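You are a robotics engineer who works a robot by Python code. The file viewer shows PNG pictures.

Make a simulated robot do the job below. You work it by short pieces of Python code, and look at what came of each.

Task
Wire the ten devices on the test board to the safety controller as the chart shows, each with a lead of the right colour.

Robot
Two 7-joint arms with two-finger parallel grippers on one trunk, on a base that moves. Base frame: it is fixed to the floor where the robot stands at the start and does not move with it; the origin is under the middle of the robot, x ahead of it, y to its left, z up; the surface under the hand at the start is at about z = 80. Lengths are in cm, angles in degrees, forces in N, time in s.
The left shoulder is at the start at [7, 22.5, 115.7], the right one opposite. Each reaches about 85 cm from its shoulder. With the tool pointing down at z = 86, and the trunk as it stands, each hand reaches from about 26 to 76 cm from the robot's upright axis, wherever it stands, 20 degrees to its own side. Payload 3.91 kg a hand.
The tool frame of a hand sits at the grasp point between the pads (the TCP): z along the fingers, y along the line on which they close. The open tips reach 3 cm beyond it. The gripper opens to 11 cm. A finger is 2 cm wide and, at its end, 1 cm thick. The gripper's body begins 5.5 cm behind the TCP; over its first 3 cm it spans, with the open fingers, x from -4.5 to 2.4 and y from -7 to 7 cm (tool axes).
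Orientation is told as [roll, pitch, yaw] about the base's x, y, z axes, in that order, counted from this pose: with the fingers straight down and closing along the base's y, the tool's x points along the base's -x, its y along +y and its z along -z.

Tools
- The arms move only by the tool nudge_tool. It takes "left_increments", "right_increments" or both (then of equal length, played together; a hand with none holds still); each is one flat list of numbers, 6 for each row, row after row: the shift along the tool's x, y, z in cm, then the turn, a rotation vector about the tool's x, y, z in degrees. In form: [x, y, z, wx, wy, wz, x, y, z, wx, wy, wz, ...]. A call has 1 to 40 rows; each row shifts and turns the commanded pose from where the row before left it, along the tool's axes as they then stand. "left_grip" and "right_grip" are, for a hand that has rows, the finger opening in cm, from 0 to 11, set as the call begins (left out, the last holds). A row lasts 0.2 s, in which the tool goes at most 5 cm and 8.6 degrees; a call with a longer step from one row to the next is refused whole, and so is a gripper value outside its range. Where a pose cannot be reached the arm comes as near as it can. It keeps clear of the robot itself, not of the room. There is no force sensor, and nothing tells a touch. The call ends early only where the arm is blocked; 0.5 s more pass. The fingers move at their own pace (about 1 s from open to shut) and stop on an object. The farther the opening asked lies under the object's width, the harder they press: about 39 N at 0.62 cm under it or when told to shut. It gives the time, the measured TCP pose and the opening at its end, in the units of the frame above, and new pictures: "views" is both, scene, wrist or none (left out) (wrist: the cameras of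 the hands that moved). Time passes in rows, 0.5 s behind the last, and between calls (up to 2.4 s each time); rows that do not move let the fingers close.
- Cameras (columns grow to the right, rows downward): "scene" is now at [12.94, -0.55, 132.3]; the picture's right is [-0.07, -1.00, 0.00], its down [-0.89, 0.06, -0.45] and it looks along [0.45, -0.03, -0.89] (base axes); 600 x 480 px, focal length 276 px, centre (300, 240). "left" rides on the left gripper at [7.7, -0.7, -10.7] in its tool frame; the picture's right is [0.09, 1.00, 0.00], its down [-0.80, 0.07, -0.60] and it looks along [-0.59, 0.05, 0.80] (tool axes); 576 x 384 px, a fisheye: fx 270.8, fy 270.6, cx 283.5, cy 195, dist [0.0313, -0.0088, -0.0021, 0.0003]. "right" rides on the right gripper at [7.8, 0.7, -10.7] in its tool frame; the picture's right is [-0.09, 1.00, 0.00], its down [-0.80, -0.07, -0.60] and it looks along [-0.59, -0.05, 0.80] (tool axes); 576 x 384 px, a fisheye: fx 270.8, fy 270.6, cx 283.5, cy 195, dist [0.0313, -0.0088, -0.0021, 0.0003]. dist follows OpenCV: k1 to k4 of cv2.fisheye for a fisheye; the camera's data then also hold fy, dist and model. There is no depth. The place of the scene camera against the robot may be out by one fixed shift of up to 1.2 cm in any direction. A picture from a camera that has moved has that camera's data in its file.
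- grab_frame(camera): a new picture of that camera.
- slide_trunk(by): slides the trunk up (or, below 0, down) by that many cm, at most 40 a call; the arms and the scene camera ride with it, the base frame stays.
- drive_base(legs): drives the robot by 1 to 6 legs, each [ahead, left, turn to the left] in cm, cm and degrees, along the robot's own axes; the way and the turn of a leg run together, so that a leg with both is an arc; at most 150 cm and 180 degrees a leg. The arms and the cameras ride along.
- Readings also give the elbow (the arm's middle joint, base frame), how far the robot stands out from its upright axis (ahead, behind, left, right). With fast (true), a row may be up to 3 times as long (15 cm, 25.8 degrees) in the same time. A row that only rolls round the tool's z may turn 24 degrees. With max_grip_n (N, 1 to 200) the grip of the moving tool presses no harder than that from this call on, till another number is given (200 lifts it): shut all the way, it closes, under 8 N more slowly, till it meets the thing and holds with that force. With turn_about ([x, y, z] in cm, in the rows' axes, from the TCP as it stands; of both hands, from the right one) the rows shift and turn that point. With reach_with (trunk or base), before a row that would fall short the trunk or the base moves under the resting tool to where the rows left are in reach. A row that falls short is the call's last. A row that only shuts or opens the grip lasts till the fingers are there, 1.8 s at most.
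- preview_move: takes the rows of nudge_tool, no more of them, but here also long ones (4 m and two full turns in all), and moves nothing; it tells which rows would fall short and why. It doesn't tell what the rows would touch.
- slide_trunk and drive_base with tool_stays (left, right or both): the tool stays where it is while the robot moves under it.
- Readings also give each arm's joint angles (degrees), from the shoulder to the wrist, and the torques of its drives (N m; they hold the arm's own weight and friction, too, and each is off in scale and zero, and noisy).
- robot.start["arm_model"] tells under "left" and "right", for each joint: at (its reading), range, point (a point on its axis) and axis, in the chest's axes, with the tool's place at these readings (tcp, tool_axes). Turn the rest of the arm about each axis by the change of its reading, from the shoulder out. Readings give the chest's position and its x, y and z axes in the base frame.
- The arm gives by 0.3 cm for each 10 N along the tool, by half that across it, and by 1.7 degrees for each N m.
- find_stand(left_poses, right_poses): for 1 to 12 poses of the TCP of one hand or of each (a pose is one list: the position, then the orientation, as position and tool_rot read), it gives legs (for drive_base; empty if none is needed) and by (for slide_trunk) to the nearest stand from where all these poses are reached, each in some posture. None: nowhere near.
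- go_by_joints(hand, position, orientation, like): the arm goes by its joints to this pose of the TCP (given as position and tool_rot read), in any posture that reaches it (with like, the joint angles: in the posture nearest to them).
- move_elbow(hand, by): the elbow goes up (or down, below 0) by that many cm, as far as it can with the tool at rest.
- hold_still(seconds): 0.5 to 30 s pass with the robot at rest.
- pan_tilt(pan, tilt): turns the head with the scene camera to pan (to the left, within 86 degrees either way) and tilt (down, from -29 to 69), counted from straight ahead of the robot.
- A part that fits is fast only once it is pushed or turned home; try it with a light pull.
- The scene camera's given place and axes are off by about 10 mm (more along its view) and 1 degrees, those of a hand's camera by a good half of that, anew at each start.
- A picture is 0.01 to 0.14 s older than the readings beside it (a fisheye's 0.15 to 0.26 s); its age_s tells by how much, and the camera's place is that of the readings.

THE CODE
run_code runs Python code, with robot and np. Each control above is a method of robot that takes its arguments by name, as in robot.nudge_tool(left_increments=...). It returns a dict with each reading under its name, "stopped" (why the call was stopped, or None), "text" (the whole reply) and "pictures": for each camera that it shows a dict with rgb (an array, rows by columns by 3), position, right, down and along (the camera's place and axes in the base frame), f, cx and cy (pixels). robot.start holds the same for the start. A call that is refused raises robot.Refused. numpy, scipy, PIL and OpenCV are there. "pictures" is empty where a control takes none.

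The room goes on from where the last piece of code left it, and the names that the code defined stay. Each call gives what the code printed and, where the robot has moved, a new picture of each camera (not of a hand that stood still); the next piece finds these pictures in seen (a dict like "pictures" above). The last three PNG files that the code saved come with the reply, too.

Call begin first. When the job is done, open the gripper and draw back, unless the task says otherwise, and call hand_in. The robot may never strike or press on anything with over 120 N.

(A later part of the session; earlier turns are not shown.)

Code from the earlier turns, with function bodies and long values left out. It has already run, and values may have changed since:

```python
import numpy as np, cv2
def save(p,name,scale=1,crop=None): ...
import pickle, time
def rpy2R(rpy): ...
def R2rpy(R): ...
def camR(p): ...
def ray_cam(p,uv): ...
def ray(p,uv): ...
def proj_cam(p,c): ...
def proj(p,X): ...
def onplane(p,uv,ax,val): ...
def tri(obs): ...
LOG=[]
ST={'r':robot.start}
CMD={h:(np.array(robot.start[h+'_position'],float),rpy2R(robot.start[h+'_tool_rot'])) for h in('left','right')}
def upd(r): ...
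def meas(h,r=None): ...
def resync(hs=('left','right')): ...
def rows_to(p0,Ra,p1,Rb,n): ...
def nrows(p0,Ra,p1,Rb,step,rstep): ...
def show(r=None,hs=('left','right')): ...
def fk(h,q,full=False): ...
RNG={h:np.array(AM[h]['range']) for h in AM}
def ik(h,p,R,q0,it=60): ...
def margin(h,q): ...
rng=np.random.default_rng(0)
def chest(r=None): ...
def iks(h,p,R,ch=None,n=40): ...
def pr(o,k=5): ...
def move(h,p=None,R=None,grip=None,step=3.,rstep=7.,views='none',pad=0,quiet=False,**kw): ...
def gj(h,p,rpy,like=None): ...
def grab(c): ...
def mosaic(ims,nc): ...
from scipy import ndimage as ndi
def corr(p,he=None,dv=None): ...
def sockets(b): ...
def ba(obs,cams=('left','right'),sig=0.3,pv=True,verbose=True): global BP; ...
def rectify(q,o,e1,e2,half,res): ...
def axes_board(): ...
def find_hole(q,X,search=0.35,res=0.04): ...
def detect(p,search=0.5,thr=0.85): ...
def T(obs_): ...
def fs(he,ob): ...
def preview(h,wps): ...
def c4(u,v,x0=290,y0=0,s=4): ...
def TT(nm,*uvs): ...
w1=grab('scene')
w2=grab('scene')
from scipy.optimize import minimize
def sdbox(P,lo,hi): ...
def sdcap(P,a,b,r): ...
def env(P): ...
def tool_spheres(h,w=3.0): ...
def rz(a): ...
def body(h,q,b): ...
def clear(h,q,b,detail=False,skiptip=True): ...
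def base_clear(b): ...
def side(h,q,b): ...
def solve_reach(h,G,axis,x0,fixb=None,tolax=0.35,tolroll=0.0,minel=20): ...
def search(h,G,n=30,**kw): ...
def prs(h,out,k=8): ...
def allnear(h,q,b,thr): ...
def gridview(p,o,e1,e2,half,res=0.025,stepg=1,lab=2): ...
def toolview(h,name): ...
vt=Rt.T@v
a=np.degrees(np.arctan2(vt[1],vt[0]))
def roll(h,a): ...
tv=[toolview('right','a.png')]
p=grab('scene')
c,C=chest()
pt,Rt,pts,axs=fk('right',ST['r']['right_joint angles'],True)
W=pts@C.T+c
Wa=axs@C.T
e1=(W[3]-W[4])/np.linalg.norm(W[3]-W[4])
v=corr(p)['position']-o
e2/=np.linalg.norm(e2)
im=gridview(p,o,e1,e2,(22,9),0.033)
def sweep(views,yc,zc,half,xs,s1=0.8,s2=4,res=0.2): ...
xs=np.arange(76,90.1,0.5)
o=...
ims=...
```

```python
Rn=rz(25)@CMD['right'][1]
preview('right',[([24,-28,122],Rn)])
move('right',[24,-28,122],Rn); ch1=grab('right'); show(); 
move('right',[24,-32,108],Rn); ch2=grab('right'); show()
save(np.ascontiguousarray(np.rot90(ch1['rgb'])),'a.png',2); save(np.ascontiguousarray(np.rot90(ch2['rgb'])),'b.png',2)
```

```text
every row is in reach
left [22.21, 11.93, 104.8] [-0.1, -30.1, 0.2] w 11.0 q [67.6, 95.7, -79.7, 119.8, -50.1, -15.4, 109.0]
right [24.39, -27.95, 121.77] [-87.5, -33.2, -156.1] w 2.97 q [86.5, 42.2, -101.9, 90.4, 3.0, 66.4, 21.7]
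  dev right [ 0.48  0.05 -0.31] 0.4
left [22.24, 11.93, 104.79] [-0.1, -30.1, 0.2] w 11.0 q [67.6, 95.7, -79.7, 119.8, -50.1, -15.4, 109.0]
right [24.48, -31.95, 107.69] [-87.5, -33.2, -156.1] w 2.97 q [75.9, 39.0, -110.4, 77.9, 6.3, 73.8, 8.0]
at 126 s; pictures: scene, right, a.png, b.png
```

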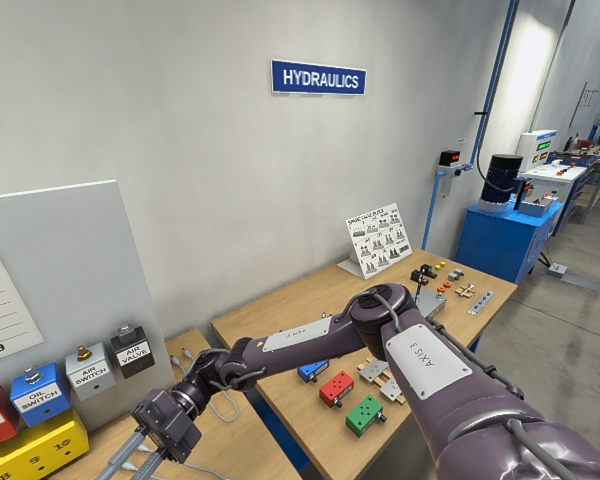

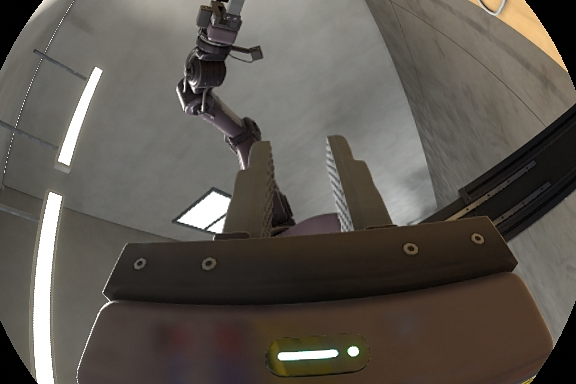

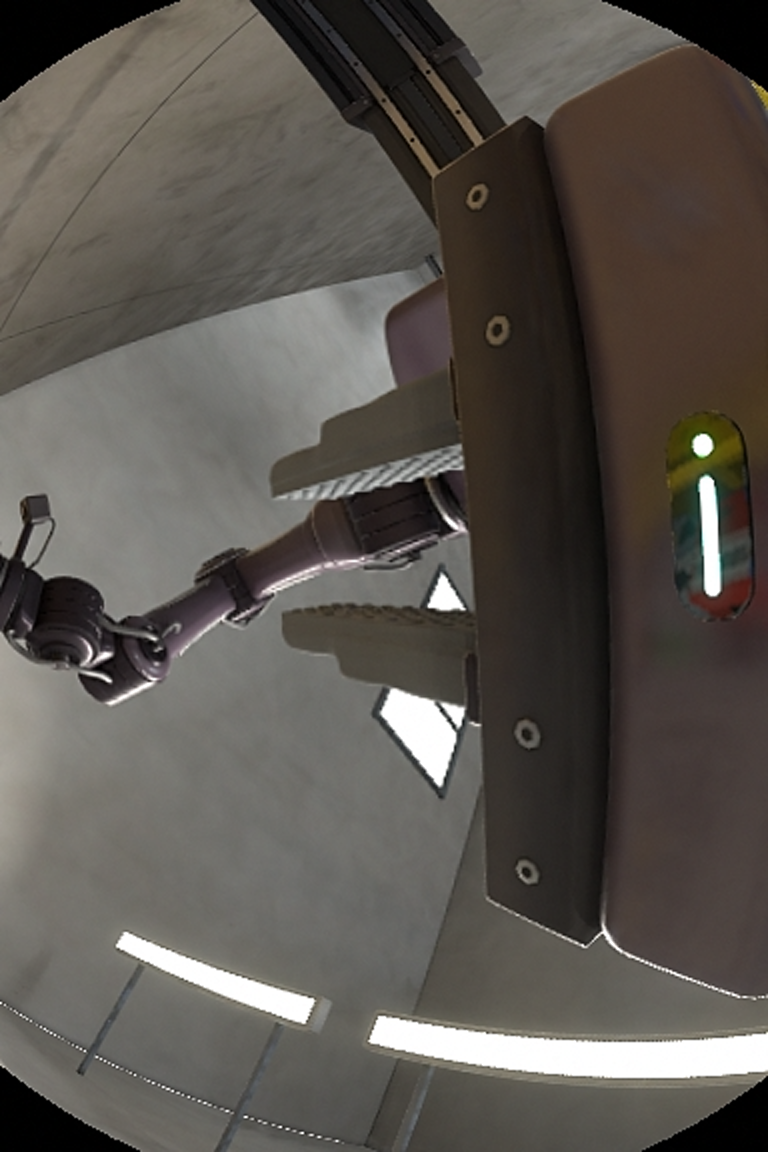

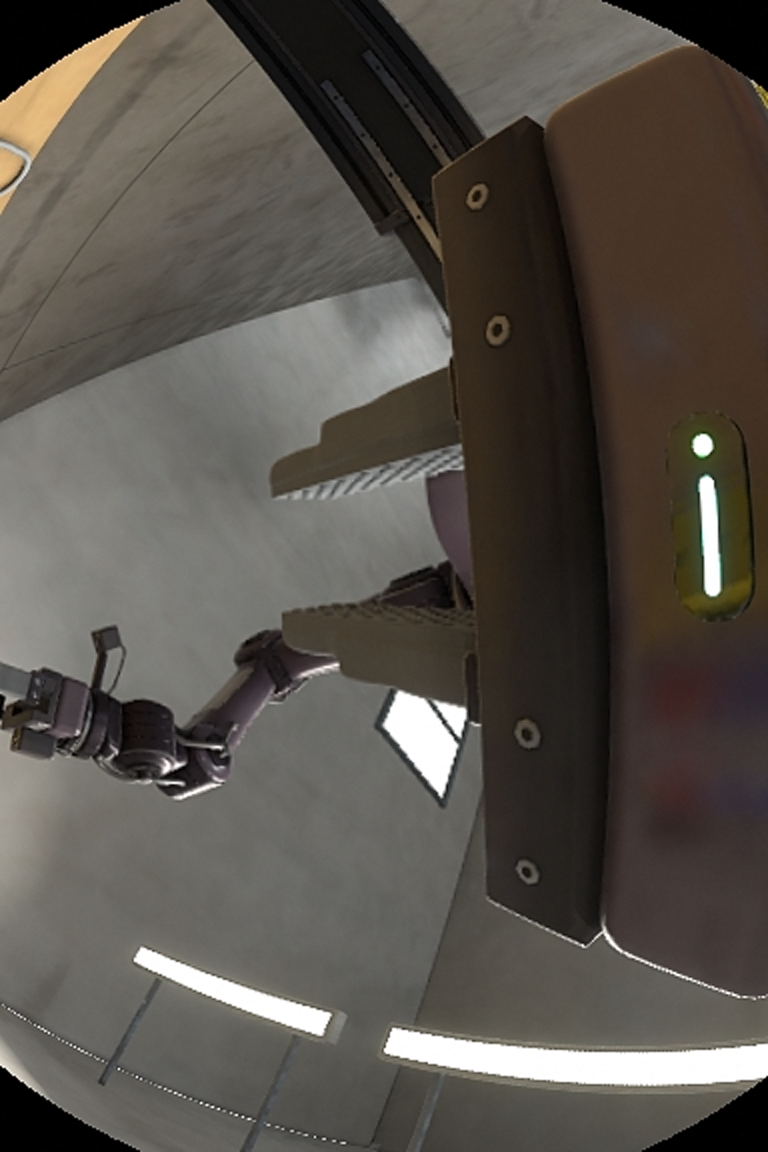

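```python
for uv in [(418,193),(430,210),(390,197)]: print(onplane(corr(ch1),np.array(uv,float),1,-29+14)-chest()[0])
WALL=81.5
def env(P):
    return dict(board=sdbox(P,[59.8,-45.1,70],[61.2,46.4,142.5]),wall=WALL-P[:,0],
      table=sdbox(P,[9.7,-62,70],[79.7,63,80]),dev=sdbox(P,[53.5,-41.7,96],[60,43,113]),
      footR=sdbox(P,[61,-40.6,70],[75.8,-37.5,82.7]),footL=sdbox(P,[61,38.7,70],[75.8,41.8,82.7]),
      braceR=sdcap(P,[74.2,-39,82.6],[61.2,-39,122],1.15),braceL=sdcap(P,[74.1,40.2,82.6],[61.1,40.2,122],1.15),
      benchR=sdbox(P,[9,-200,70],[80,-63,87]),partsR=sdbox(P,[25,-200,70],[60,-68,95]),benchL=sdbox(P,[9,64,70],[80,200,86]),cardL=sdbox(P,[45,69,80],[75,110,118]))
def tool_spheres(h,w=3.0):
    S=[];N=[]
    def add(n,x,y,z,r): S.append((x,y,z,r));N.append(n)
    for y in np.linspace(-4.7,4.7,8):
        for x in(-1.5,0,1.5):
            for z in(-6.3,-7.9,-9.4): add('body',x,y,z,0.9)
    for y in(-2.5,0,2.5): add('body',0,y,-7.9,2.3)
    for y in(-0.7,0.7):
        for z in(-6.9,-7.8,-8.6): add('box',-3.7,y,z,0.95)
    cy=0.8 if h=='right' else -0.8
    add('cam',8.8,cy,-12.3,1.9)
    for x in(4,5.2,6.4): add('cam',x,cy*x/8,-12.7,0.8)
    for z in(-11.5,-12.5,-13.3): add('flange',0,0,z,3.35)
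    add('flange',0,0,-15,3.1)
    for s in(-1,1):
        for z in(-4.5,-3,-1.5,0): add('finger',0,s*(w/2+0.7),z,1.1)
        for x in(-0.5,0.5):
            for z in(1.5,2.5): add('tip',x,s*(w/2+0.5),z,0.55)
    return np.array(S),N
TS={h:tool_spheres(h) for h in('left','right')}
_a=np.linspace(0,2*np.pi,12,endpoint=False)
def cyl(c,ax,ref,r,hl,rr=1.4):
    e1=ref-ax*(ref@ax); e1/=np.linalg.norm(e1); e2=np.cross(ax,e1)
    ring=(r-rr)*(np.outer(np.cos(_a),e1)+np.outer(np.sin(_a),e2))
    return np.vstack([c+ring+(hl-rr)*ax,c+ring-(hl-rr)*ax])
def body(h,q,b):
    p,Rt,pts,axs=fk(h,q,True); S,N=TS[h]
    Pn=[p+S[:,:3]@Rt.T]; rad=[S[:,3]]; names=list(N)
    def add(n,X,r): X=np.atleast_2d(X); Pn.append(X); rad.append(np.full(len(X),r)); names.extend([n]*len(X))
    t=np.linspace(0,1,6)[:,None]; add('upper',pts[1]+t*(pts[3]-pts[1]),5.5); add('elbow',pts[3],6.2)
    t=np.linspace(0.15,0.95,20)[:,None]; add('fore',pts[3]+t*(pts[4]-pts[3]),3.3)
    d=pts[5]-pts[4]
    add('j5',pts[4],3.7); add('j5',cyl(pts[4],axs[4],d,3.7,3.7),1.4); add('j56',(pts[4]+pts[5])/2,3.0); add('j6',pts[5],3.3); add('j6',cyl(pts[5],axs[5],d,3.3,3.3),1.4)
    Rb=rz(b[2]); o=np.array([b[0]+0.4*Rb[0,0],b[1]+0.4*Rb[1,0],b[3]])
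    return np.vstack(Pn)@Rb.T+o,np.concatenate(rad),names,Rb@p+o,Rb@Rt
def solve_reach(h,G,axis,x0,fixb=None,tolax=0.35,tolroll=0.0,minel=20,zmin=104):
    lo,hi=RNG[h].T
    def cons(x):
        q=x[:7]*10;b=x[7:11]*[1,1,10,1]; D,p,R=clear(h,q,b)
        return np.r_[D-x[11],base_clear(b)-1.0,10*((-R[2,2])-np.sin(np.radians(minel))),side(h,q,b)-3.3-x[11],10*(tolax-R[:,1]@axis),10*(tolax+R[:,1]@axis),10*(tolroll+1e-3-R[2,1]),10*(tolroll+1e-3+R[2,1])]
    def eq(x):
        q=x[:7]*10;b=x[7:11]*[1,1,10,1]; p,R=fk(h,q); Rb=rz(b[2]); p=Rb@(p+[0.4,0,0])+[b[0],b[1],b[3]]; R=Rb@R
        return p+2.3*R[:,2]-G
    bnds=[((l+6)/10,(u-6)/10) for l,u in zip(lo,hi)]+([(-30,15),(-120,120),(-12,12),(zmin,143)] if fixb is None else [(v,v) for v in np.array(fixb)/[1,1,10,1]])+[(-20,6)]
    s=minimize(lambda x:-x[11],x0,jac=lambda x:np.r_[np.zeros(11),-1],constraints=[dict(type='ineq',fun=cons),dict(type='eq',fun=eq)],bounds=bnds,method='SLSQP',options=dict(maxiter=80))
    ok=np.abs(eq(s.x)).max()<0.05 and cons(s.x).min()>-0.05
    return s.x,ok
t0=time.time()
o1=search('right',np.array([72.6,-19.3,81.0]),36,tolax=0.5,tolroll=0.15,minel=10); prs('right',o1,6); print(time.time()-t0)
```

```text
[  1.06  13.99 -18.19]
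[-15.54  13.99 -19.63]
[  7.51  13.99 -12.79]
-0.36 [  92.   34. -141.   54.   54.   61.  -67.] [  9.7 -22.7  14.4 104. ] [ -0.  70. -75.] {'board-fore': -0.4, 'wall-j6': -0.3, 'table-box': -0.4, 'dev-fore': 3.3, 'footR-j5': 1.0, 'braceR-j56': -0.4}
-0.66 [ 58.  50. -46.  68. -73.  27.  18.] [  8.3 -23.   22.4 104. ] [-16. -57. 116.] {'board-fore': -0.7, 'wall-body': 1.9, 'table-cam': -0.7, 'dev-fore': 2.8, 'footR-cam': -0.5, 'braceR-j6': -0.7}
-0.66 [ 59.  49. -46.  68. -74.  27.  25.] [  8.4 -23.   21.9 104. ] [ -6. -58. 104.] {'board-fore': -0.7, 'wall-body': 2.0, 'table-cam': -0.7, 'dev-fore': 2.8, 'footR-cam': -0.7, 'braceR-j5': -0.7}
-0.75 [ 57.  49. -43.  68. -75.  24.  39.] [  8.3 -23.   22.2 104. ] [ 16. -56.  78.] {'board-fore': -0.7, 'wall-body': 2.1, 'table-cam': -0.2, 'dev-fore': 2.8, 'footR-cam': -0.7, 'braceR-j6': -0.7, 'benchR-elbow': 5.0}
-0.76 [ 61.  45. -53.  64. -70.  29.  37.] [  9.  -22.8  18.5 106.7] [ 16. -58.  78.] {'board-fore': -0.8, 'wall-body': 2.0, 'table-cam': -0.7, 'dev-fore': 2.8, 'footR-cam': -0.8, 'braceR-j6': -0.8}
-0.9 [-60. 107.   6.  71.  55.  56. -78.] [  4.5 -24.4  44.1 104. ] [ 15.  72. -63.] {'board-fore': -0.9, 'wall-body': 1.2, 'table-box': -0.7, 'dev-elbow': 2.6, 'footR-j6': 0.8, 'braceR-j6': -0.9}
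28.86864733695984
at 126 s; pictures: none, as the robot has not moved
```

```python
ob_=search('left',np.array([69.9,27.0,81.0]),40,tolax=0.5,tolroll=0.15,minel=10); print('black'); prs('left',ob_,10)
```

```text
black
0.37 [  53.   13.  -27.   58.  -78.  -12. -166.] [  7.2  24.2   4.6 107.3] [-15.  53.  87.] {'board-j6': 0.4, 'table-box': 2.3, 'dev-j6': 2.1, 'footL-box': 0.9, 'braceL-body': 0.4, 'benchL-elbow': 4.3}
0.31 [  30.   66. -141.    8.   68.    8.  -34.] [-13.4  46.8 -74.3 120.6] [-15.  54.  86.] {'board-j6': 0.3, 'table-box': 2.2, 'dev-j6': 2.7, 'footL-box': 0.7, 'braceL-flange': 0.3}
0.17 [-55. 134. -37.  72.  68.  10. -37.] [ -7.1  34.3 -49.4 104.8] [ 16.  57. 123.] {'board-j6': 0.2, 'table-box': 1.7, 'dev-fore': 1.8, 'footL-box': 0.2, 'braceL-body': 0.2}
0.17 [126.  48. 141.  72.  69.  10. -37.] [ -7.4  34.8 -51.1 104.6] [ 16.  57. 123.] {'board-j6': 0.2, 'table-box': 1.7, 'dev-fore': 1.7, 'footL-box': 0.2, 'braceL-body': 0.2}
0.17 [  31.   48. -141.   10.   70.   11.  -35.] [ -2.2  29.6 -50.3 133. ] [ 16.  57. 123.] {'board-j56': 0.2, 'table-box': 1.7, 'dev-fore': 1.6, 'footL-box': 0.2, 'braceL-body': 0.2}
0.11 [ -60.  130.   18.   73.   17.   72. -104.] [  7.6  24.4 -26.  104. ] [ 1. 53. 63.] {'board-fore': 0.1, 'wall-j6': 0.1, 'table-box': 2.6, 'dev-fore': 3.7, 'footL-box': 1.6, 'braceL-flange': 0.1}
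0.07 [ 105.   29. -141.   63.    9.   75. -110.] [ 11.   23.6  -7.  104. ] [-3. 54. 57.] {'board-fore': 0.1, 'wall-j6': 0.1, 'table-box': 2.5, 'dev-fore': 3.7, 'footL-box': 1.5, 'braceL-flange': 0.1}
0.07 [  -3.   51.   17.   95.  -68.    8. -133.] [  6.8  24.7 -30.8 109.5] [ 16.  57. 123.] {'board-j5': 0.1, 'table-box': 1.6, 'dev-j6': 3.4, 'footL-box': 0.0, 'braceL-body': 0.0, 'benchL-elbow': 0.1}
0.06 [ 31.  36. -25.  71. -65.   3.  11.] [  8.5  22.9 -10.9 118.6] [ 15. -54. -95.] {'board-j5': 0.1, 'table-cam': 0.1, 'dev-j6': 2.6, 'footL-cam': 0.1, 'braceL-flange': 0.1}
0.06 [ 45.   6.   7.  20. -67. -29. -38.] [  6.   24.9  -4.4 127.1] [ 15. -54. -95.] {'board-j56': 0.2, 'table-cam': 0.1, 'dev-j6': 3.1, 'footL-cam': 0.1, 'braceL-flange': 0.1}
at 126 s; pictures: none, as the robot has not moved
```

```python
move('right',[24,-32,120],rz(-25)@CMD['right'][1]); roll('right',57)
move('right',[25,-40,118],[0,-45,60]); move('right',[25,-52,118],[0,-20,10]); 
move('left',[22,0,118],[0,-20,0]); show()
r=upd(robot.drive_base(legs=[[0,-85,0]])); resync(); show(); print(r['robot x, y, heading'])
upd(robot.pan_tilt(pan=-10,tilt=55)); n1=grab('scene'); n2=grab('right'); save(n1,'a.png',2); save(n2,'b.png',2)
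```

```text
dev right [0.54 0.03 0.01] 0.3
  dev left [ 0.52 -0.08 -0.31] 0.2
left [22.52, -0.08, 117.69] [0.2, -19.9, 0.0] w 11.0 q [123.9, 70.1, -107.1, 123.6, -84.1, 1.6, 142.7]
right [25.55, -51.93, 117.76] [0.1, -19.6, 10.1] w 2.97 q [116.8, 59.8, -101.1, 118.6, -81.2, 2.6, 139.3]
left [23.01, -84.43, 117.73] [0.0, -19.9, 0.6] w 11.0 q [123.9, 70.1, -107.1, 123.6, -84.1, 1.6, 142.7]
right [26.24, -136.35, 117.8] [-0.1, -19.6, 10.7] w 2.97 q [116.8, 59.8, -101.1, 118.6, -81.2, 2.6, 139.3]
[-22.3, -113.94, 0.7]
at 142 s; pictures: scene, right, left, a.png, b.png
```

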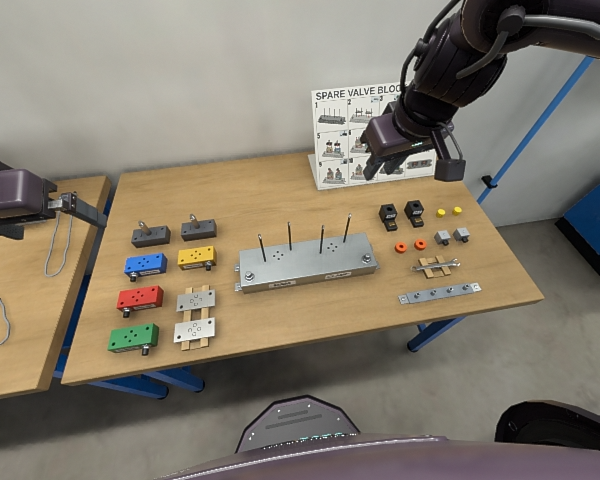

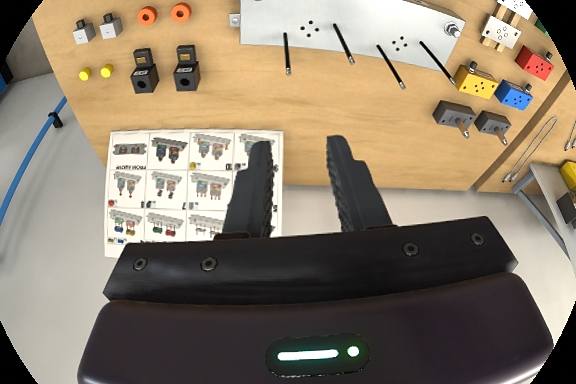

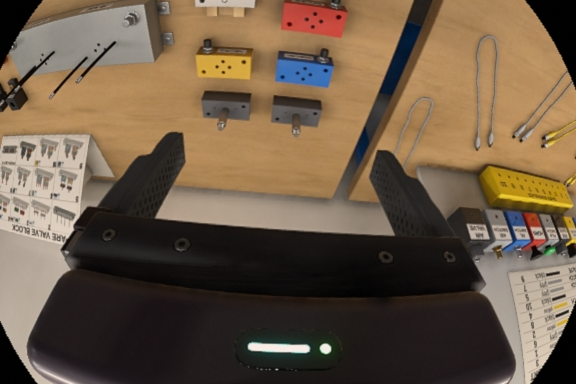

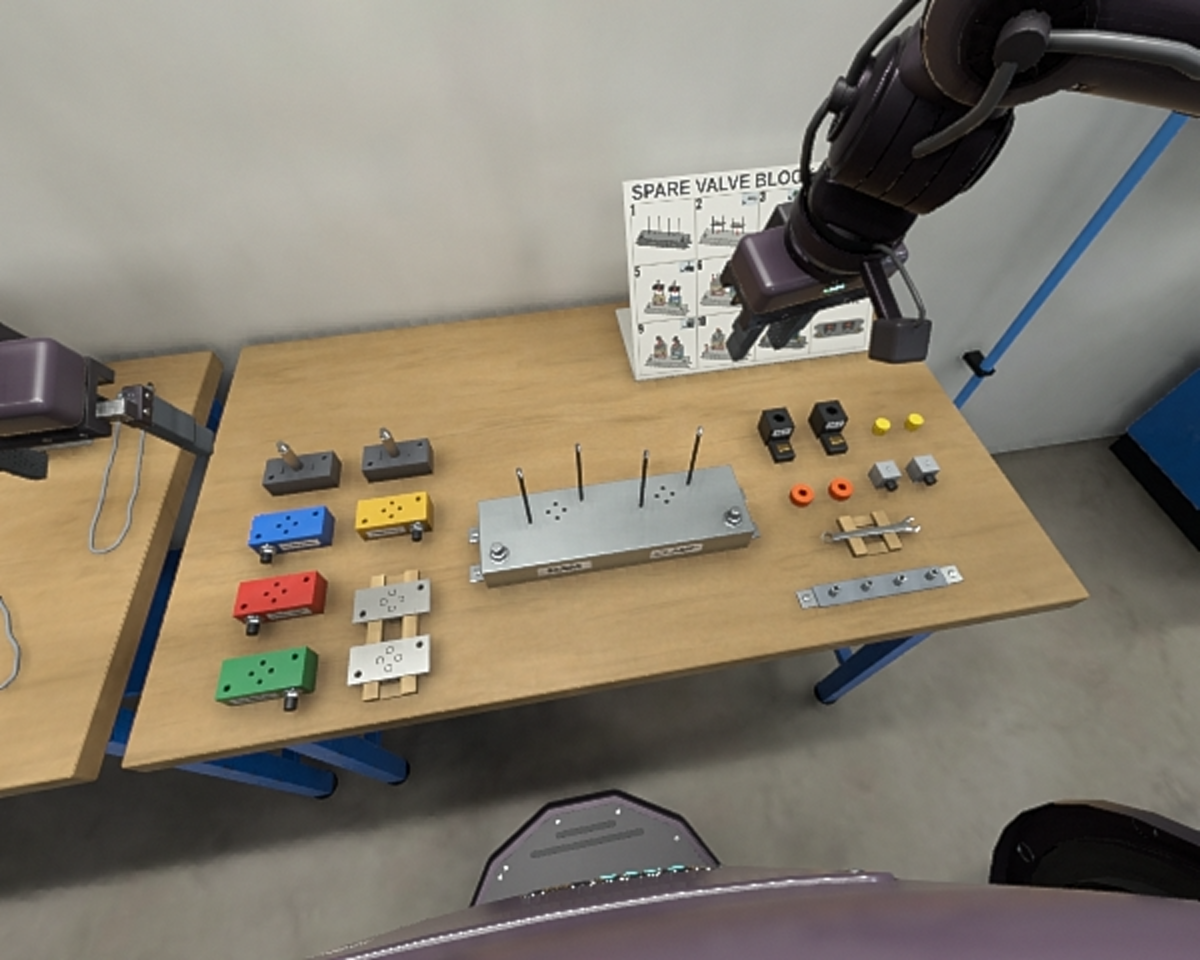

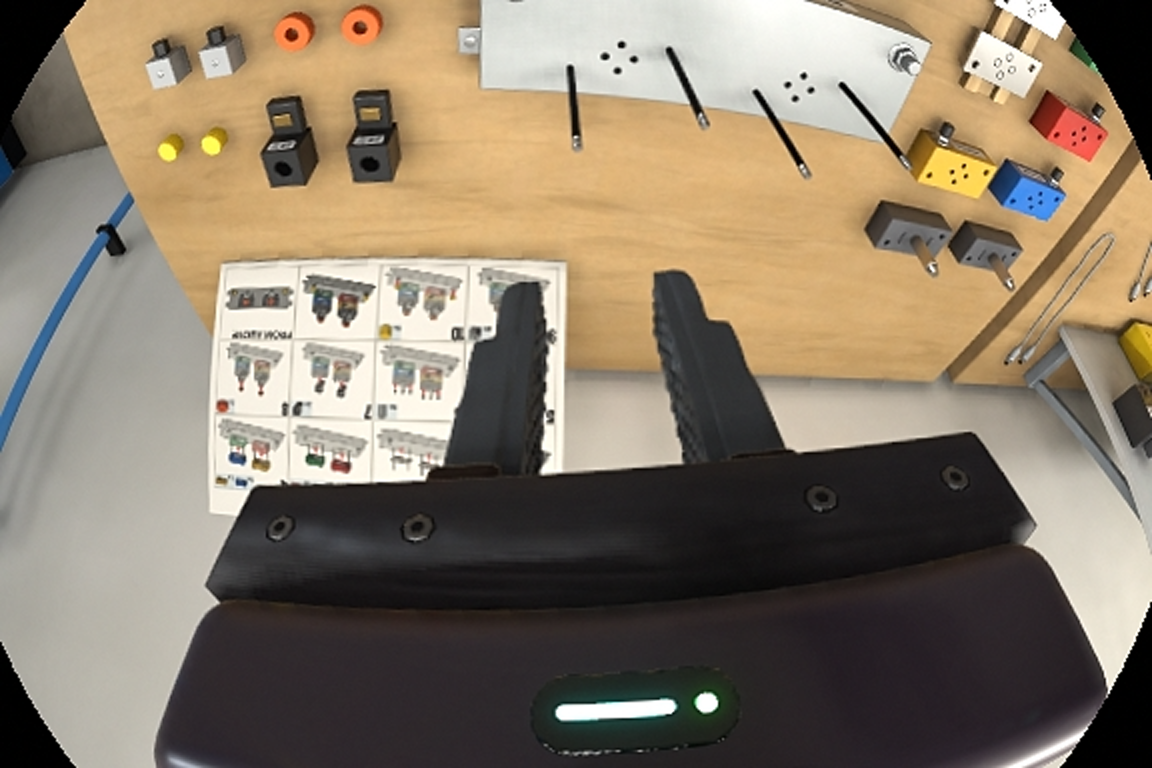

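```python
print('bench h',T([(n1,c4(241,347,0,0,2)),(w2,c4(518,580,0,0,2))]),T([(n1,c4(285,447,0,0,2)),(w2,c4(714,630,0,0,2))]))
print('leg',[onplane(corr(n1),c4(*uv,0,0,2),2,1) for uv in [(322,785),(397,770)]])
def env(P):
    return dict(board=sdbox(P,[59.8,-45.1,70],[61.2,46.4,142.5]),wall=WALL-P[:,0],
      table=sdbox(P,[9.7,-62,70],[79.7,63,80]),dev=sdbox(P,[53.5,-41.7,96],[60,43,113]),
      footR=sdbox(P,[61,-40.6,70],[75.8,-37.5,82.7]),footL=sdbox(P,[61,38.7,70],[75.8,41.8,82.7]),
      braceR=sdcap(P,[74.2,-39,82.6],[61.2,-39,122],1.15),braceL=sdcap(P,[74.1,40.2,82.6],[61.1,40.2,122],1.15),
      partsR=sdbox(P,[9,-200,60],[80,-63,84]),benchL=sdbox(P,[9,64,70],[80,200,86]),cardL=sdbox(P,[45,69,80],[75,110,118]))
def side(h,q,b,sg=None):
    p,Rt,pts,axs=fk(h,q,True); Rb=rz(b[2]); W=pts@Rb.T+[b[0],b[1],b[3]]
    sg=1 if b[1]<0 else -1
    e=np.array([60.5,-45.2 if sg>0 else 46.5]); d=W[4,:2]-W[3,:2]; d/=np.linalg.norm(d); v=e-W[3,:2]
    return (d[0]*v[1]-d[1]*v[0])*sg
def search2(h,G,b0,n=20,**kw):
    sg=1 if b0[1]<0 else -1; out=[]; lo,hi=RNG[h].T
    for k in range(n):
        b=np.array(b0,float)+[0,0,rng.uniform(-15,15),rng.uniform(0,20)]; el=rng.uniform(25,70); Rg=rpy2R([0,-el,90*sg] if k%3==0 else [0,el,-90*sg])
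        Rg=rz(rng.uniform(-15,20)*sg)@Rg
        pc=rz(b[2]).T@(G-2*Rg[:,2]-[b[0],b[1],b[3]]-[0,6*sg,0])
        q,ok=ik(h,pc,rz(b[2]).T@Rg,lo+(hi-lo)*(0.1+0.8*rng.random(7)))
        x,ok=solve_reach(h,G,np.array([0,1,0.]),np.r_[q/10,b/[1,1,10,1],-5],**kw)
        if ok: out.append(x)
    out.sort(key=lambda x:-x[11]); return out
t0=time.time(); kw=dict(tolax=0.7,tolroll=0.3,minel=8,zmin=102)
for h,b0 in [('right',[7,-24,20,102]),('left',[9,-102,-15,102])]:
    o=search2(h,np.array([72.6,-20.6,81.1]),b0,24,**kw); print(h,b0,time.time()-t0); prs(h,o,5)
```

```text
bench h (array([ 78.91, -64.7 ,  80.34]), [array([-0. , -0.4]), array([0.1, 0.4])]) (array([ 46.65, -80.64,  88.  ]), [array([-0. ,  0.2]), array([-0.1, -0.2])])
leg [array([ 17.23, -52.95,   1.  ]), array([ 17.48, -70.39,   1.  ])]
right [7, -24, 20, 102] 16.674787998199463
0.26 [  71.   56.  -68.   63.  -67.   49. -136.] [  7.8 -23.2  25.3 102. ] [ -34.   59. -114.] {'board-fore': 0.3, 'wall-j6': 0.3, 'table-box': 0.7, 'dev-fore': 3.8, 'footR-flange': 2.7, 'braceR-j6': 0.3}
0.26 [  71.   56.  -68.   63.  -67.   49. -161.] [  7.8 -23.2  25.3 102. ] [ 13.  64. -61.] {'board-fore': 0.3, 'wall-j6': 0.3, 'table-box': 0.7, 'dev-fore': 3.8, 'footR-flange': 2.7, 'braceR-j6': 0.3}
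0.22 [  95.   23. -141.   53.   51.   62.  -85.] [ 11.4 -22.3   4.6 102. ] [ 38.  61. -34.] {'board-fore': 0.2, 'wall-j6': 0.2, 'table-box': 0.2, 'dev-fore': 3.9, 'footR-flange': 1.9, 'braceR-j56': 0.2}
0.22 [  95.   23. -141.   53.   51.   62.  -47.] [ 11.4 -22.3   4.6 102. ] [ -38.   61. -118.] {'board-fore': 0.2, 'wall-j6': 0.2, 'table-box': 0.2, 'dev-fore': 3.9, 'footR-flange': 1.9, 'braceR-j56': 0.2}
0.16 [-60. 116.  10.  73.  49.  58. -75.] [  5.9 -23.9  36.2 102. ] [ -0.  68. -77.] {'board-fore': 0.2, 'wall-j6': 0.7, 'table-box': 0.2, 'dev-fore': 3.8, 'footR-flange': 1.7, 'braceR-flange': 0.2}
left [9, -102, -15, 102] 35.032740354537964
0.25 [ 54.  42.  48.  32.  35. -15. 141.] [   9.7 -102.4  -14.2  102. ] [ -38.   61. -149.] {'board-j5': 0.3, 'table-box': 0.3, 'dev-j5': 4.8, 'footR-flange': 2.0, 'braceR-j6': 0.2, 'partsR-elbow': 0.3}
0.1 [  55.   38.   28.   29.   37.  -21. -166.] [   9.8 -101.8   -8.   102.1] [ 39.  61. -64.] {'board-j5': 0.1, 'table-box': 0.1, 'dev-cam': 4.5, 'footR-flange': 1.8, 'braceR-j6': 0.1, 'partsR-elbow': 0.1}
0.07 [  58.   80. -133.   13.  -28.   -2.   -6.] [   6.2 -101.9  -34.4  103.1] [   0.   69. -107.] {'board-j5': 0.1, 'table-box': 0.1, 'dev-j5': 3.2, 'footR-flange': 1.7, 'braceR-j6': 0.1}
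0.06 [ 14.  84. -88.  13. -27.  -2.  13.] [   5.1 -100.   -40.8  103.5] [ 39.  62. -64.] {'board-fore': 0.1, 'table-box': 0.1, 'dev-j5': 3.2, 'footR-flange': 1.8, 'braceR-j6': 0.1}
0.06 [  44.   77. -118.    9.  -28.   -2.   12.] [   6.1 -101.2  -34.4  105.5] [ 39.  62. -64.] {'board-j5': 0.1, 'table-box': 0.1, 'dev-j5': 3.1, 'footR-flange': 1.8, 'braceR-j6': 0.1}
at 142 s; pictures: none, as the robot has not moved
```

```python
seenk=set()
for p in LOG:
    st=p['st']; key=tuple(st['stands out'])
    if key in seenk: continue
    seenk.add(key); b=np.r_[st['robot x, y, heading'],st['chest position'][2]]; out=[]
    PP=[];RR=[];NN=[]
    for h in('left','right'):
        P_,rad,names,pt,R=body(h,st[h+'_joint angles'],b); P_=P_+(np.array(st[h+'_position'])-pt)
        PP.append((P_-[b[0],b[1],0])@rz(b[2]));RR.append(rad);NN+=[h[0]+'.'+n for n in names]
    PP=np.vstack(PP);RR=np.concatenate(RR)
    for d,k in(([1,0,0],0),([0,1,0],2),([0,-1,0],3)):
        s=PP@d+RR; j=s.argmax(); out.append('%s %+.1f'%(NN[j],st['stands out'][k]-s[j]))
    print(p['id'],out)
```

```text
0 ['l.box +0.9', 'l.elbow +1.5', 'r.elbow +1.9']
3 ['l.box +0.9', 'l.elbow +1.4', 'r.elbow +1.9']
4 ['l.box +0.6', 'l.elbow +1.7', 'r.elbow +1.4']
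7 ['l.box +0.7', 'l.elbow +1.8', 'r.elbow +1.4']
8 ['l.box +0.6', 'l.elbow +1.8', 'r.elbow +1.4']
13 ['l.tip +0.1', 'l.elbow +1.3', 'r.elbow +1.1']
15 ['r.tip +0.3', 'l.elbow +0.9', 'r.elbow +1.4']
16 ['r.tip +0.2', 'l.elbow +0.8', 'r.elbow +1.5']
17 ['r.tip +0.9', 'l.elbow +0.9', 'r.elbow +1.0']
18 ['r.tip +2.0', 'l.elbow +0.9', 'r.elbow +0.9']
19 ['r.tip +0.2', 'l.elbow +0.9', 'r.elbow +1.2']
20 ['r.tip +1.3', 'l.elbow +0.8', 'r.elbow +1.1']
21 ['r.tip +0.4', 'l.elbow +0.8', 'r.elbow +0.8']
22 ['r.tip +1.5', 'l.elbow +0.8', 'r.elbow +0.9']
23 ['r.tip +1.1', 'l.elbow +0.8', 'r.elbow +0.6']
24 ['l.tip +0.2', 'l.elbow +0.9', 'r.elbow +0.9']
25 ['l.tip +0.4', 'l.elbow +1.0', 'r.elbow +0.9']
26 ['l.tip +1.1', 'l.elbow +0.7', 'r.elbow +0.9']
27 ['l.tip +2.0', 'l.elbow +0.3', 'r.elbow +0.9']
28 ['l.tip +0.2', 'l.elbow +0.6', 'r.elbow +0.9']
29 ['l.tip +1.4', 'l.elbow +0.4', 'r.elbow +0.9']
30 ['l.tip +0.3', 'l.elbow +0.5', 'r.elbow +0.9']
31 ['l.tip +1.7', 'l.elbow +0.4', 'r.elbow +0.9']
32 ['l.tip +1.2', 'l.elbow +0.1', 'r.elbow +0.9']
33 ['r.tip +0.2', 'l.elbow +0.6', 'r.elbow +0.9']
34 ['r.tip +0.3', 'l.elbow +0.9', 'r.elbow +0.5']
35 ['r.tip +0.4', 'l.elbow +0.8', 'r.elbow +0.4']
36 ['r.body +0.8', 'l.elbow +0.8', 'r.elbow -0.3']
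37 ['r.tip +0.5', 'l.elbow +0.9', 'r.elbow -0.2']
38 ['r.body +0.9', 'l.elbow +0.9', 'r.elbow -0.0']
39 ['r.body +0.8', 'l.elbow +0.9', 'r.elbow -0.1']
41 ['l.tip +0.1', 'l.elbow +0.9', 'r.elbow +0.9']
42 ['l.tip +0.1', 'l.elbow +0.9', 'r.elbow +0.4']
43 ['r.body +0.1', 'l.elbow +0.4', 'r.elbow +0.6']
44 ['r.body +0.4', 'l.elbow +0.2', 'r.elbow +0.8']
45 ['r.cam -0.0', 'l.elbow +0.2', 'r.elbow +0.3']
47 ['r.cam +0.2', 'l.elbow +0.3', 'r.elbow +1.1']
48 ['r.cam +0.6', 'l.elbow +0.3', 'r.elbow +1.5']
49 ['r.tip +0.4', 'l.elbow +1.0', 'r.elbow +0.7']
at 142 s; pictures: none, as the robot has not moved
```

```python
def solve_touch(h,G,tp,x0,zmin=102,bm=0.6,jm=4):
    lo,hi=RNG[h].T
    def cons(x):
        q=x[:7]*10;b=x[7:11]*[1,1,10,1]; P_,rad,names,p,R=body(h,q,b); D,p,R=clear(h,q,b)
        tips=[i for i,n in enumerate(names) if n in('tip','finger')]
        return np.r_[D-x[11],base_clear(b)-bm,side(h,q,b)-3.3-x[11],P_[tips,2]-rad[tips]-80.1]
    def eq(x):
        q=x[:7]*10;b=x[7:11]*[1,1,10,1]; p,R=fk(h,q); Rb=rz(b[2]); p=Rb@(p+[0.4,0,0])+[b[0],b[1],b[3]]; R=Rb@R
        return p+R@tp-G
    bnds=[((l+jm)/10,(u-jm)/10) for l,u in zip(lo,hi)]+[(-30,15),(-120,120),(-12,12),(zmin,143)]+[(-20,6)]
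    s=minimize(lambda x:-x[11],x0,jac=lambda x:np.r_[np.zeros(11),-1],constraints=[dict(type='ineq',fun=cons),dict(type='eq',fun=eq)],bounds=bnds,method='SLSQP',options=dict(maxiter=100))
    return s.x,np.abs(eq(s.x)).max()<0.05 and cons(s.x).min()>-0.05
seeds=[np.r_[7.1,5.6,-6.8,6.3,-6.7,4.9,q7/10,7.8,-23.2,2.5,102,0] for q7 in(-150,-100,-60,30,120)]+[np.r_[9.5,2.3,-14.1,5.3,5.1,6.2,q7/10,11.4,-22.3,0.46,102,0] for q7 in(-150,-65,25,115)]
def tryall(G,tp,w,k=2):
    TS['right']=tool_spheres('right',w); out=[]
    for s0 in seeds:
        x,ok=solve_touch('right',np.array(G),np.array(tp),s0)
        if ok: out.append(x)
    out.sort(key=lambda x:-x[11]); print(G,tp,w); prs('right',out,k); TS['right']=tool_spheres('right',3.0); return out
tryall([72.6,-20.5,81.0],[0,0,2.6],2.0)
for s in(1,-1): tryall([72.6,-19.3,81.6],[0,6.3*s,2.8],11)
tryall([72.6,-19.3,81.6],[0,0,7],1.5)
tryall([72.6,-14,80.5],[0,0,14],0.6);
```

```text
[72.6, -20.5, 81.0] [0, 0, 2.6] 2.0
-0.01 [  68.   54.  -58.   70.  -73.   32. -149.] [  8.5 -23.4  23.2 102. ] [ -0.  55. -81.] {'board-fore': -0.0, 'wall-body': 1.6, 'table-box': 2.5, 'dev-fore': 3.5, 'braceR-j6': -0.0}
-0.04 [  66.   51.  -52.   68.  -77.   28. -151.] [  8.7 -23.4  22.5 102.1] [ -0.  55. -80.] {'board-fore': -0.0, 'wall-body': 1.6, 'table-box': 2.5, 'dev-fore': 3.5, 'braceR-j6': 0.1}
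[72.6, -19.3, 81.6] [0, 6.3, 2.8] 11
0.46 [  94.   36. -143.   57.   72.   69.  -17.] [  9.8 -23.   15.9 104.5] [ -63.   50. -132.] {'board-fore': 0.5, 'wall-j6': 0.5, 'table-body': 3.1, 'dev-fore': 4.1, 'footR-j5': 2.7, 'braceR-j6': 0.5}
0.31 [  81.   58.  -83.   66.  -67.   70. -118.] [  8.2 -23.5  25.3 102. ] [ -68.   47. -138.] {'board-fore': 0.3, 'wall-j6': 0.3, 'table-body': 2.9, 'dev-fore': 3.8, 'footR-flange': 4.2, 'braceR-j6': 0.3}
[72.6, -19.3, 81.6] [0, -6.3, 2.8] 11
0.71 [ 60.  49. -44.  67. -65.  39. 150.] [  8.9 -23.3  21.2 102. ] [73. 23. -2.] {'board-fore': 0.7, 'wall-j6': 0.7, 'table-body': 3.9, 'dev-fore': 4.3, 'braceR-j6': 0.7}
0.47 [  97.   29. -143.   56.   69.   54. -145.] [ 10.8 -22.8  10.2 102. ] [79. -5. 15.] {'board-fore': 0.5, 'wall-j6': 0.5, 'table-body': 3.8, 'dev-fore': 4.1, 'footR-j5': 3.0, 'braceR-j56': 0.5}
[72.6, -19.3, 81.6] [0, 0, 7] 1.5
1.24 [ 71.  54. -56.  66. -80.  32. 121.] [  8.6 -23.4  22.9 102.8] [54.  3.  8.] {'board-fore': 1.2, 'wall-j6': 1.2, 'table-body': 4.6, 'dev-fore': 4.8, 'footR-body': 4.2, 'braceR-flange': 1.2}
1.18 [  71.   54.  -57.   67.  -79.   32. -146.] [  8.6 -23.4  22.6 103.4] [ -8.  53. -90.] {'board-fore': 1.2, 'wall-body': 1.2, 'dev-fore': 4.7, 'braceR-j6': 1.2}
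[72.6, -14, 80.5] [0, 0, 14] 0.6
1.63 [ 67.  52. -50.  67. -80.  28. 125.] [  8.8 -23.3  21.5 106.7] [54.  5.  3.] {'board-fore': 1.6, 'wall-j6': 1.6, 'dev-cam': 4.6, 'braceR-body': 1.6}
1.47 [  68.   53.  -51.   70.  -79.   27. -144.] [  8.9 -23.3  20.9 105.9] [ -5.  53. -90.] {'board-fore': 1.5, 'wall-body': 1.5, 'braceR-flange': 1.5}
at 142 s; pictures: none, as the robot has not moved
```

```python
r=upd(robot.drive_base(legs=[[1,88,-0.7]])); resync(); print(r['robot x, y, heading'])
move('left',[24,2,106],[0,-30,0],grip=3); move('right',[24,-52,108],[0,-30,0])
for i in range(5):
    r=upd(robot.hold_still(seconds=0.5)); print(r['right_position'],r['right_joint angles'],r['right_joint torques'],r['robot x, y, heading'])
for i in range(6):
    r=move('right',CMD['right'][0]+[0.2,0,0],quiet=True); print(np.array(r['right_position'])-CMD['right'][0],r['right_joint torques'])
```

```text
[-20.99, -24.95, -0.4]
[23.93, -51.82, 107.91] [105.6, 74.4, -110.6, 130.5, -64.6, -24.5, 140.5] [10.47, -2.47, 6.9, -0.34, 0.78, -0.38, -0.06] [-20.98, -24.95, -0.4]
[23.93, -51.82, 107.91] [105.6, 74.4, -110.6, 130.5, -64.6, -24.5, 140.5] [10.64, -2.11, 6.98, -0.71, 0.77, -0.37, -0.06] [-20.98, -24.95, -0.4]
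[23.93, -51.82, 107.91] [105.6, 74.4, -110.6, 130.5, -64.6, -24.5, 140.5] [10.37, -2.12, 6.92, -0.66, 0.78, -0.38, -0.06] [-20.98, -24.95, -0.4]
[23.93, -51.82, 107.91] [105.6, 74.4, -110.6, 130.5, -64.6, -24.5, 140.5] [10.53, -2.39, 7.14, -0.33, 0.77, -0.37, -0.07] [-20.98, -24.95, -0.4]
[23.93, -51.82, 107.91] [105.6, 74.4, -110.6, 130.5, -64.6, -24.5, 140.5] [10.37, -2.33, 7.34, -0.33, 0.78, -0.4, -0.05] [-20.98, -24.95, -0.4]
[-0.09  0.07 -0.01] [11.04, -1.86, 7.07, -0.12, 0.72, -0.37, -0.05]
[-0.01  0.1  -0.09] [10.69, -2.15, 7.02, -0.6, 0.79, -0.37, -0.08]
[-0.2   0.3  -0.02] [10.13, -2.71, 7.18, -0.85, 0.69, -0.3, -0.05]
[-0.24  0.21  0.07] [10.43, -2.6, 7.17, -0.89, 0.79, -0.28, -0.07]
[-0.04  0.24  0.01] [11.31, -2.61, 7.27, -0.54, 0.7, -0.31, -0.06]
[-0.26  0.1  -0.04] [10.58, -2.75, 7.26, -0.67, 0.82, -0.31, -0.09]
at 157 s; pictures: scene, right, left
```

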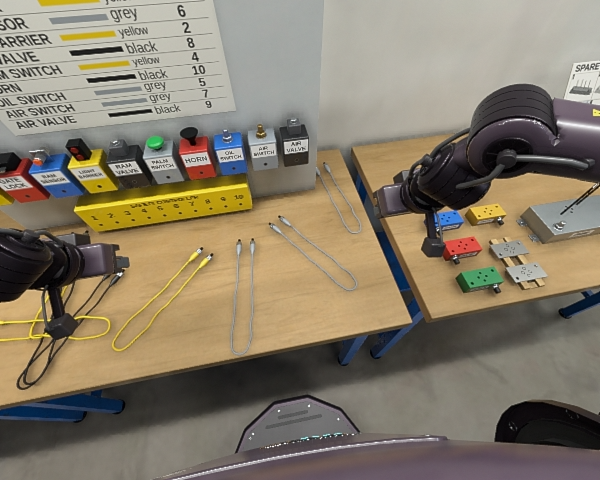

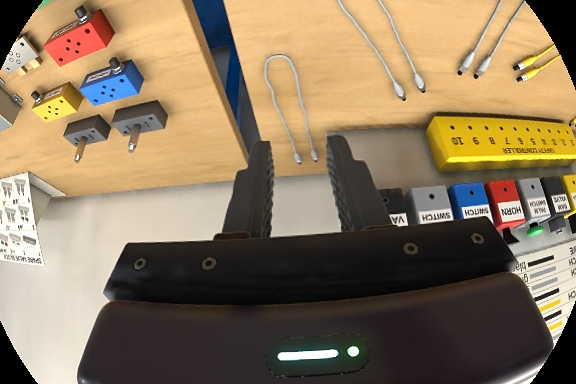

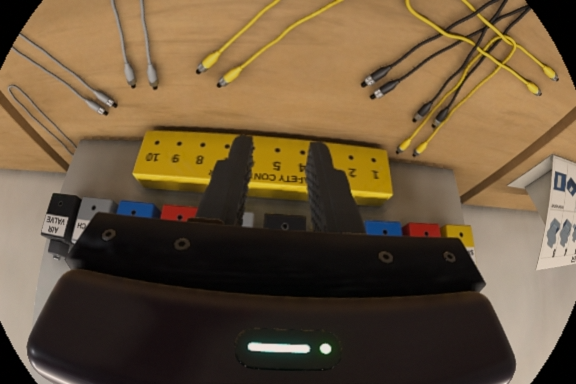

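```python
r=upd(robot.drive_base(legs=[[6,25,0.4]])); resync(); print(r['robot x, y, heading'])
move('left',[32,28,106],[0,-30,0]); move('right',[40,-22,100],[0,-10,0],grip=6)
move('right',[42,-20.3,88],[0,0,0],pad=1); g1=grab('right')
move('right',[40,-16,87],[0,-10,70],pad=1); g2=grab('right'); show()
def top(p,c,half,z=80.8,res=0.02,stepg=1,lab=1): return gridview(p,[c[0],c[1],z],[0,-1,0],[-1,0,0],half,res,stepg,lab)
save(np.hstack([top(g1,(40,-20),(4.5,5),res=0.012),top(g2,(40,-20),(4.5,5),res=0.012)]),'a.png'); save(g2,'b.png',2)
```

```text
[-15.28, -0.65, -0.3]
left [31.95, 28.13, 105.94] [0.1, -30.0, -0.3] w 2.98 q [111.6, 75.6, -118.5, 127.4, -60.5, -23.2, 136.2]
right [40.06, -15.92, 87.08] [0.0, -9.9, 69.9] w 5.97 q [87.9, 26.1, -125.4, 74.4, -44.6, 10.3, 72.5]
at 167 s; pictures: scene, right, left, a.png, b.png
```

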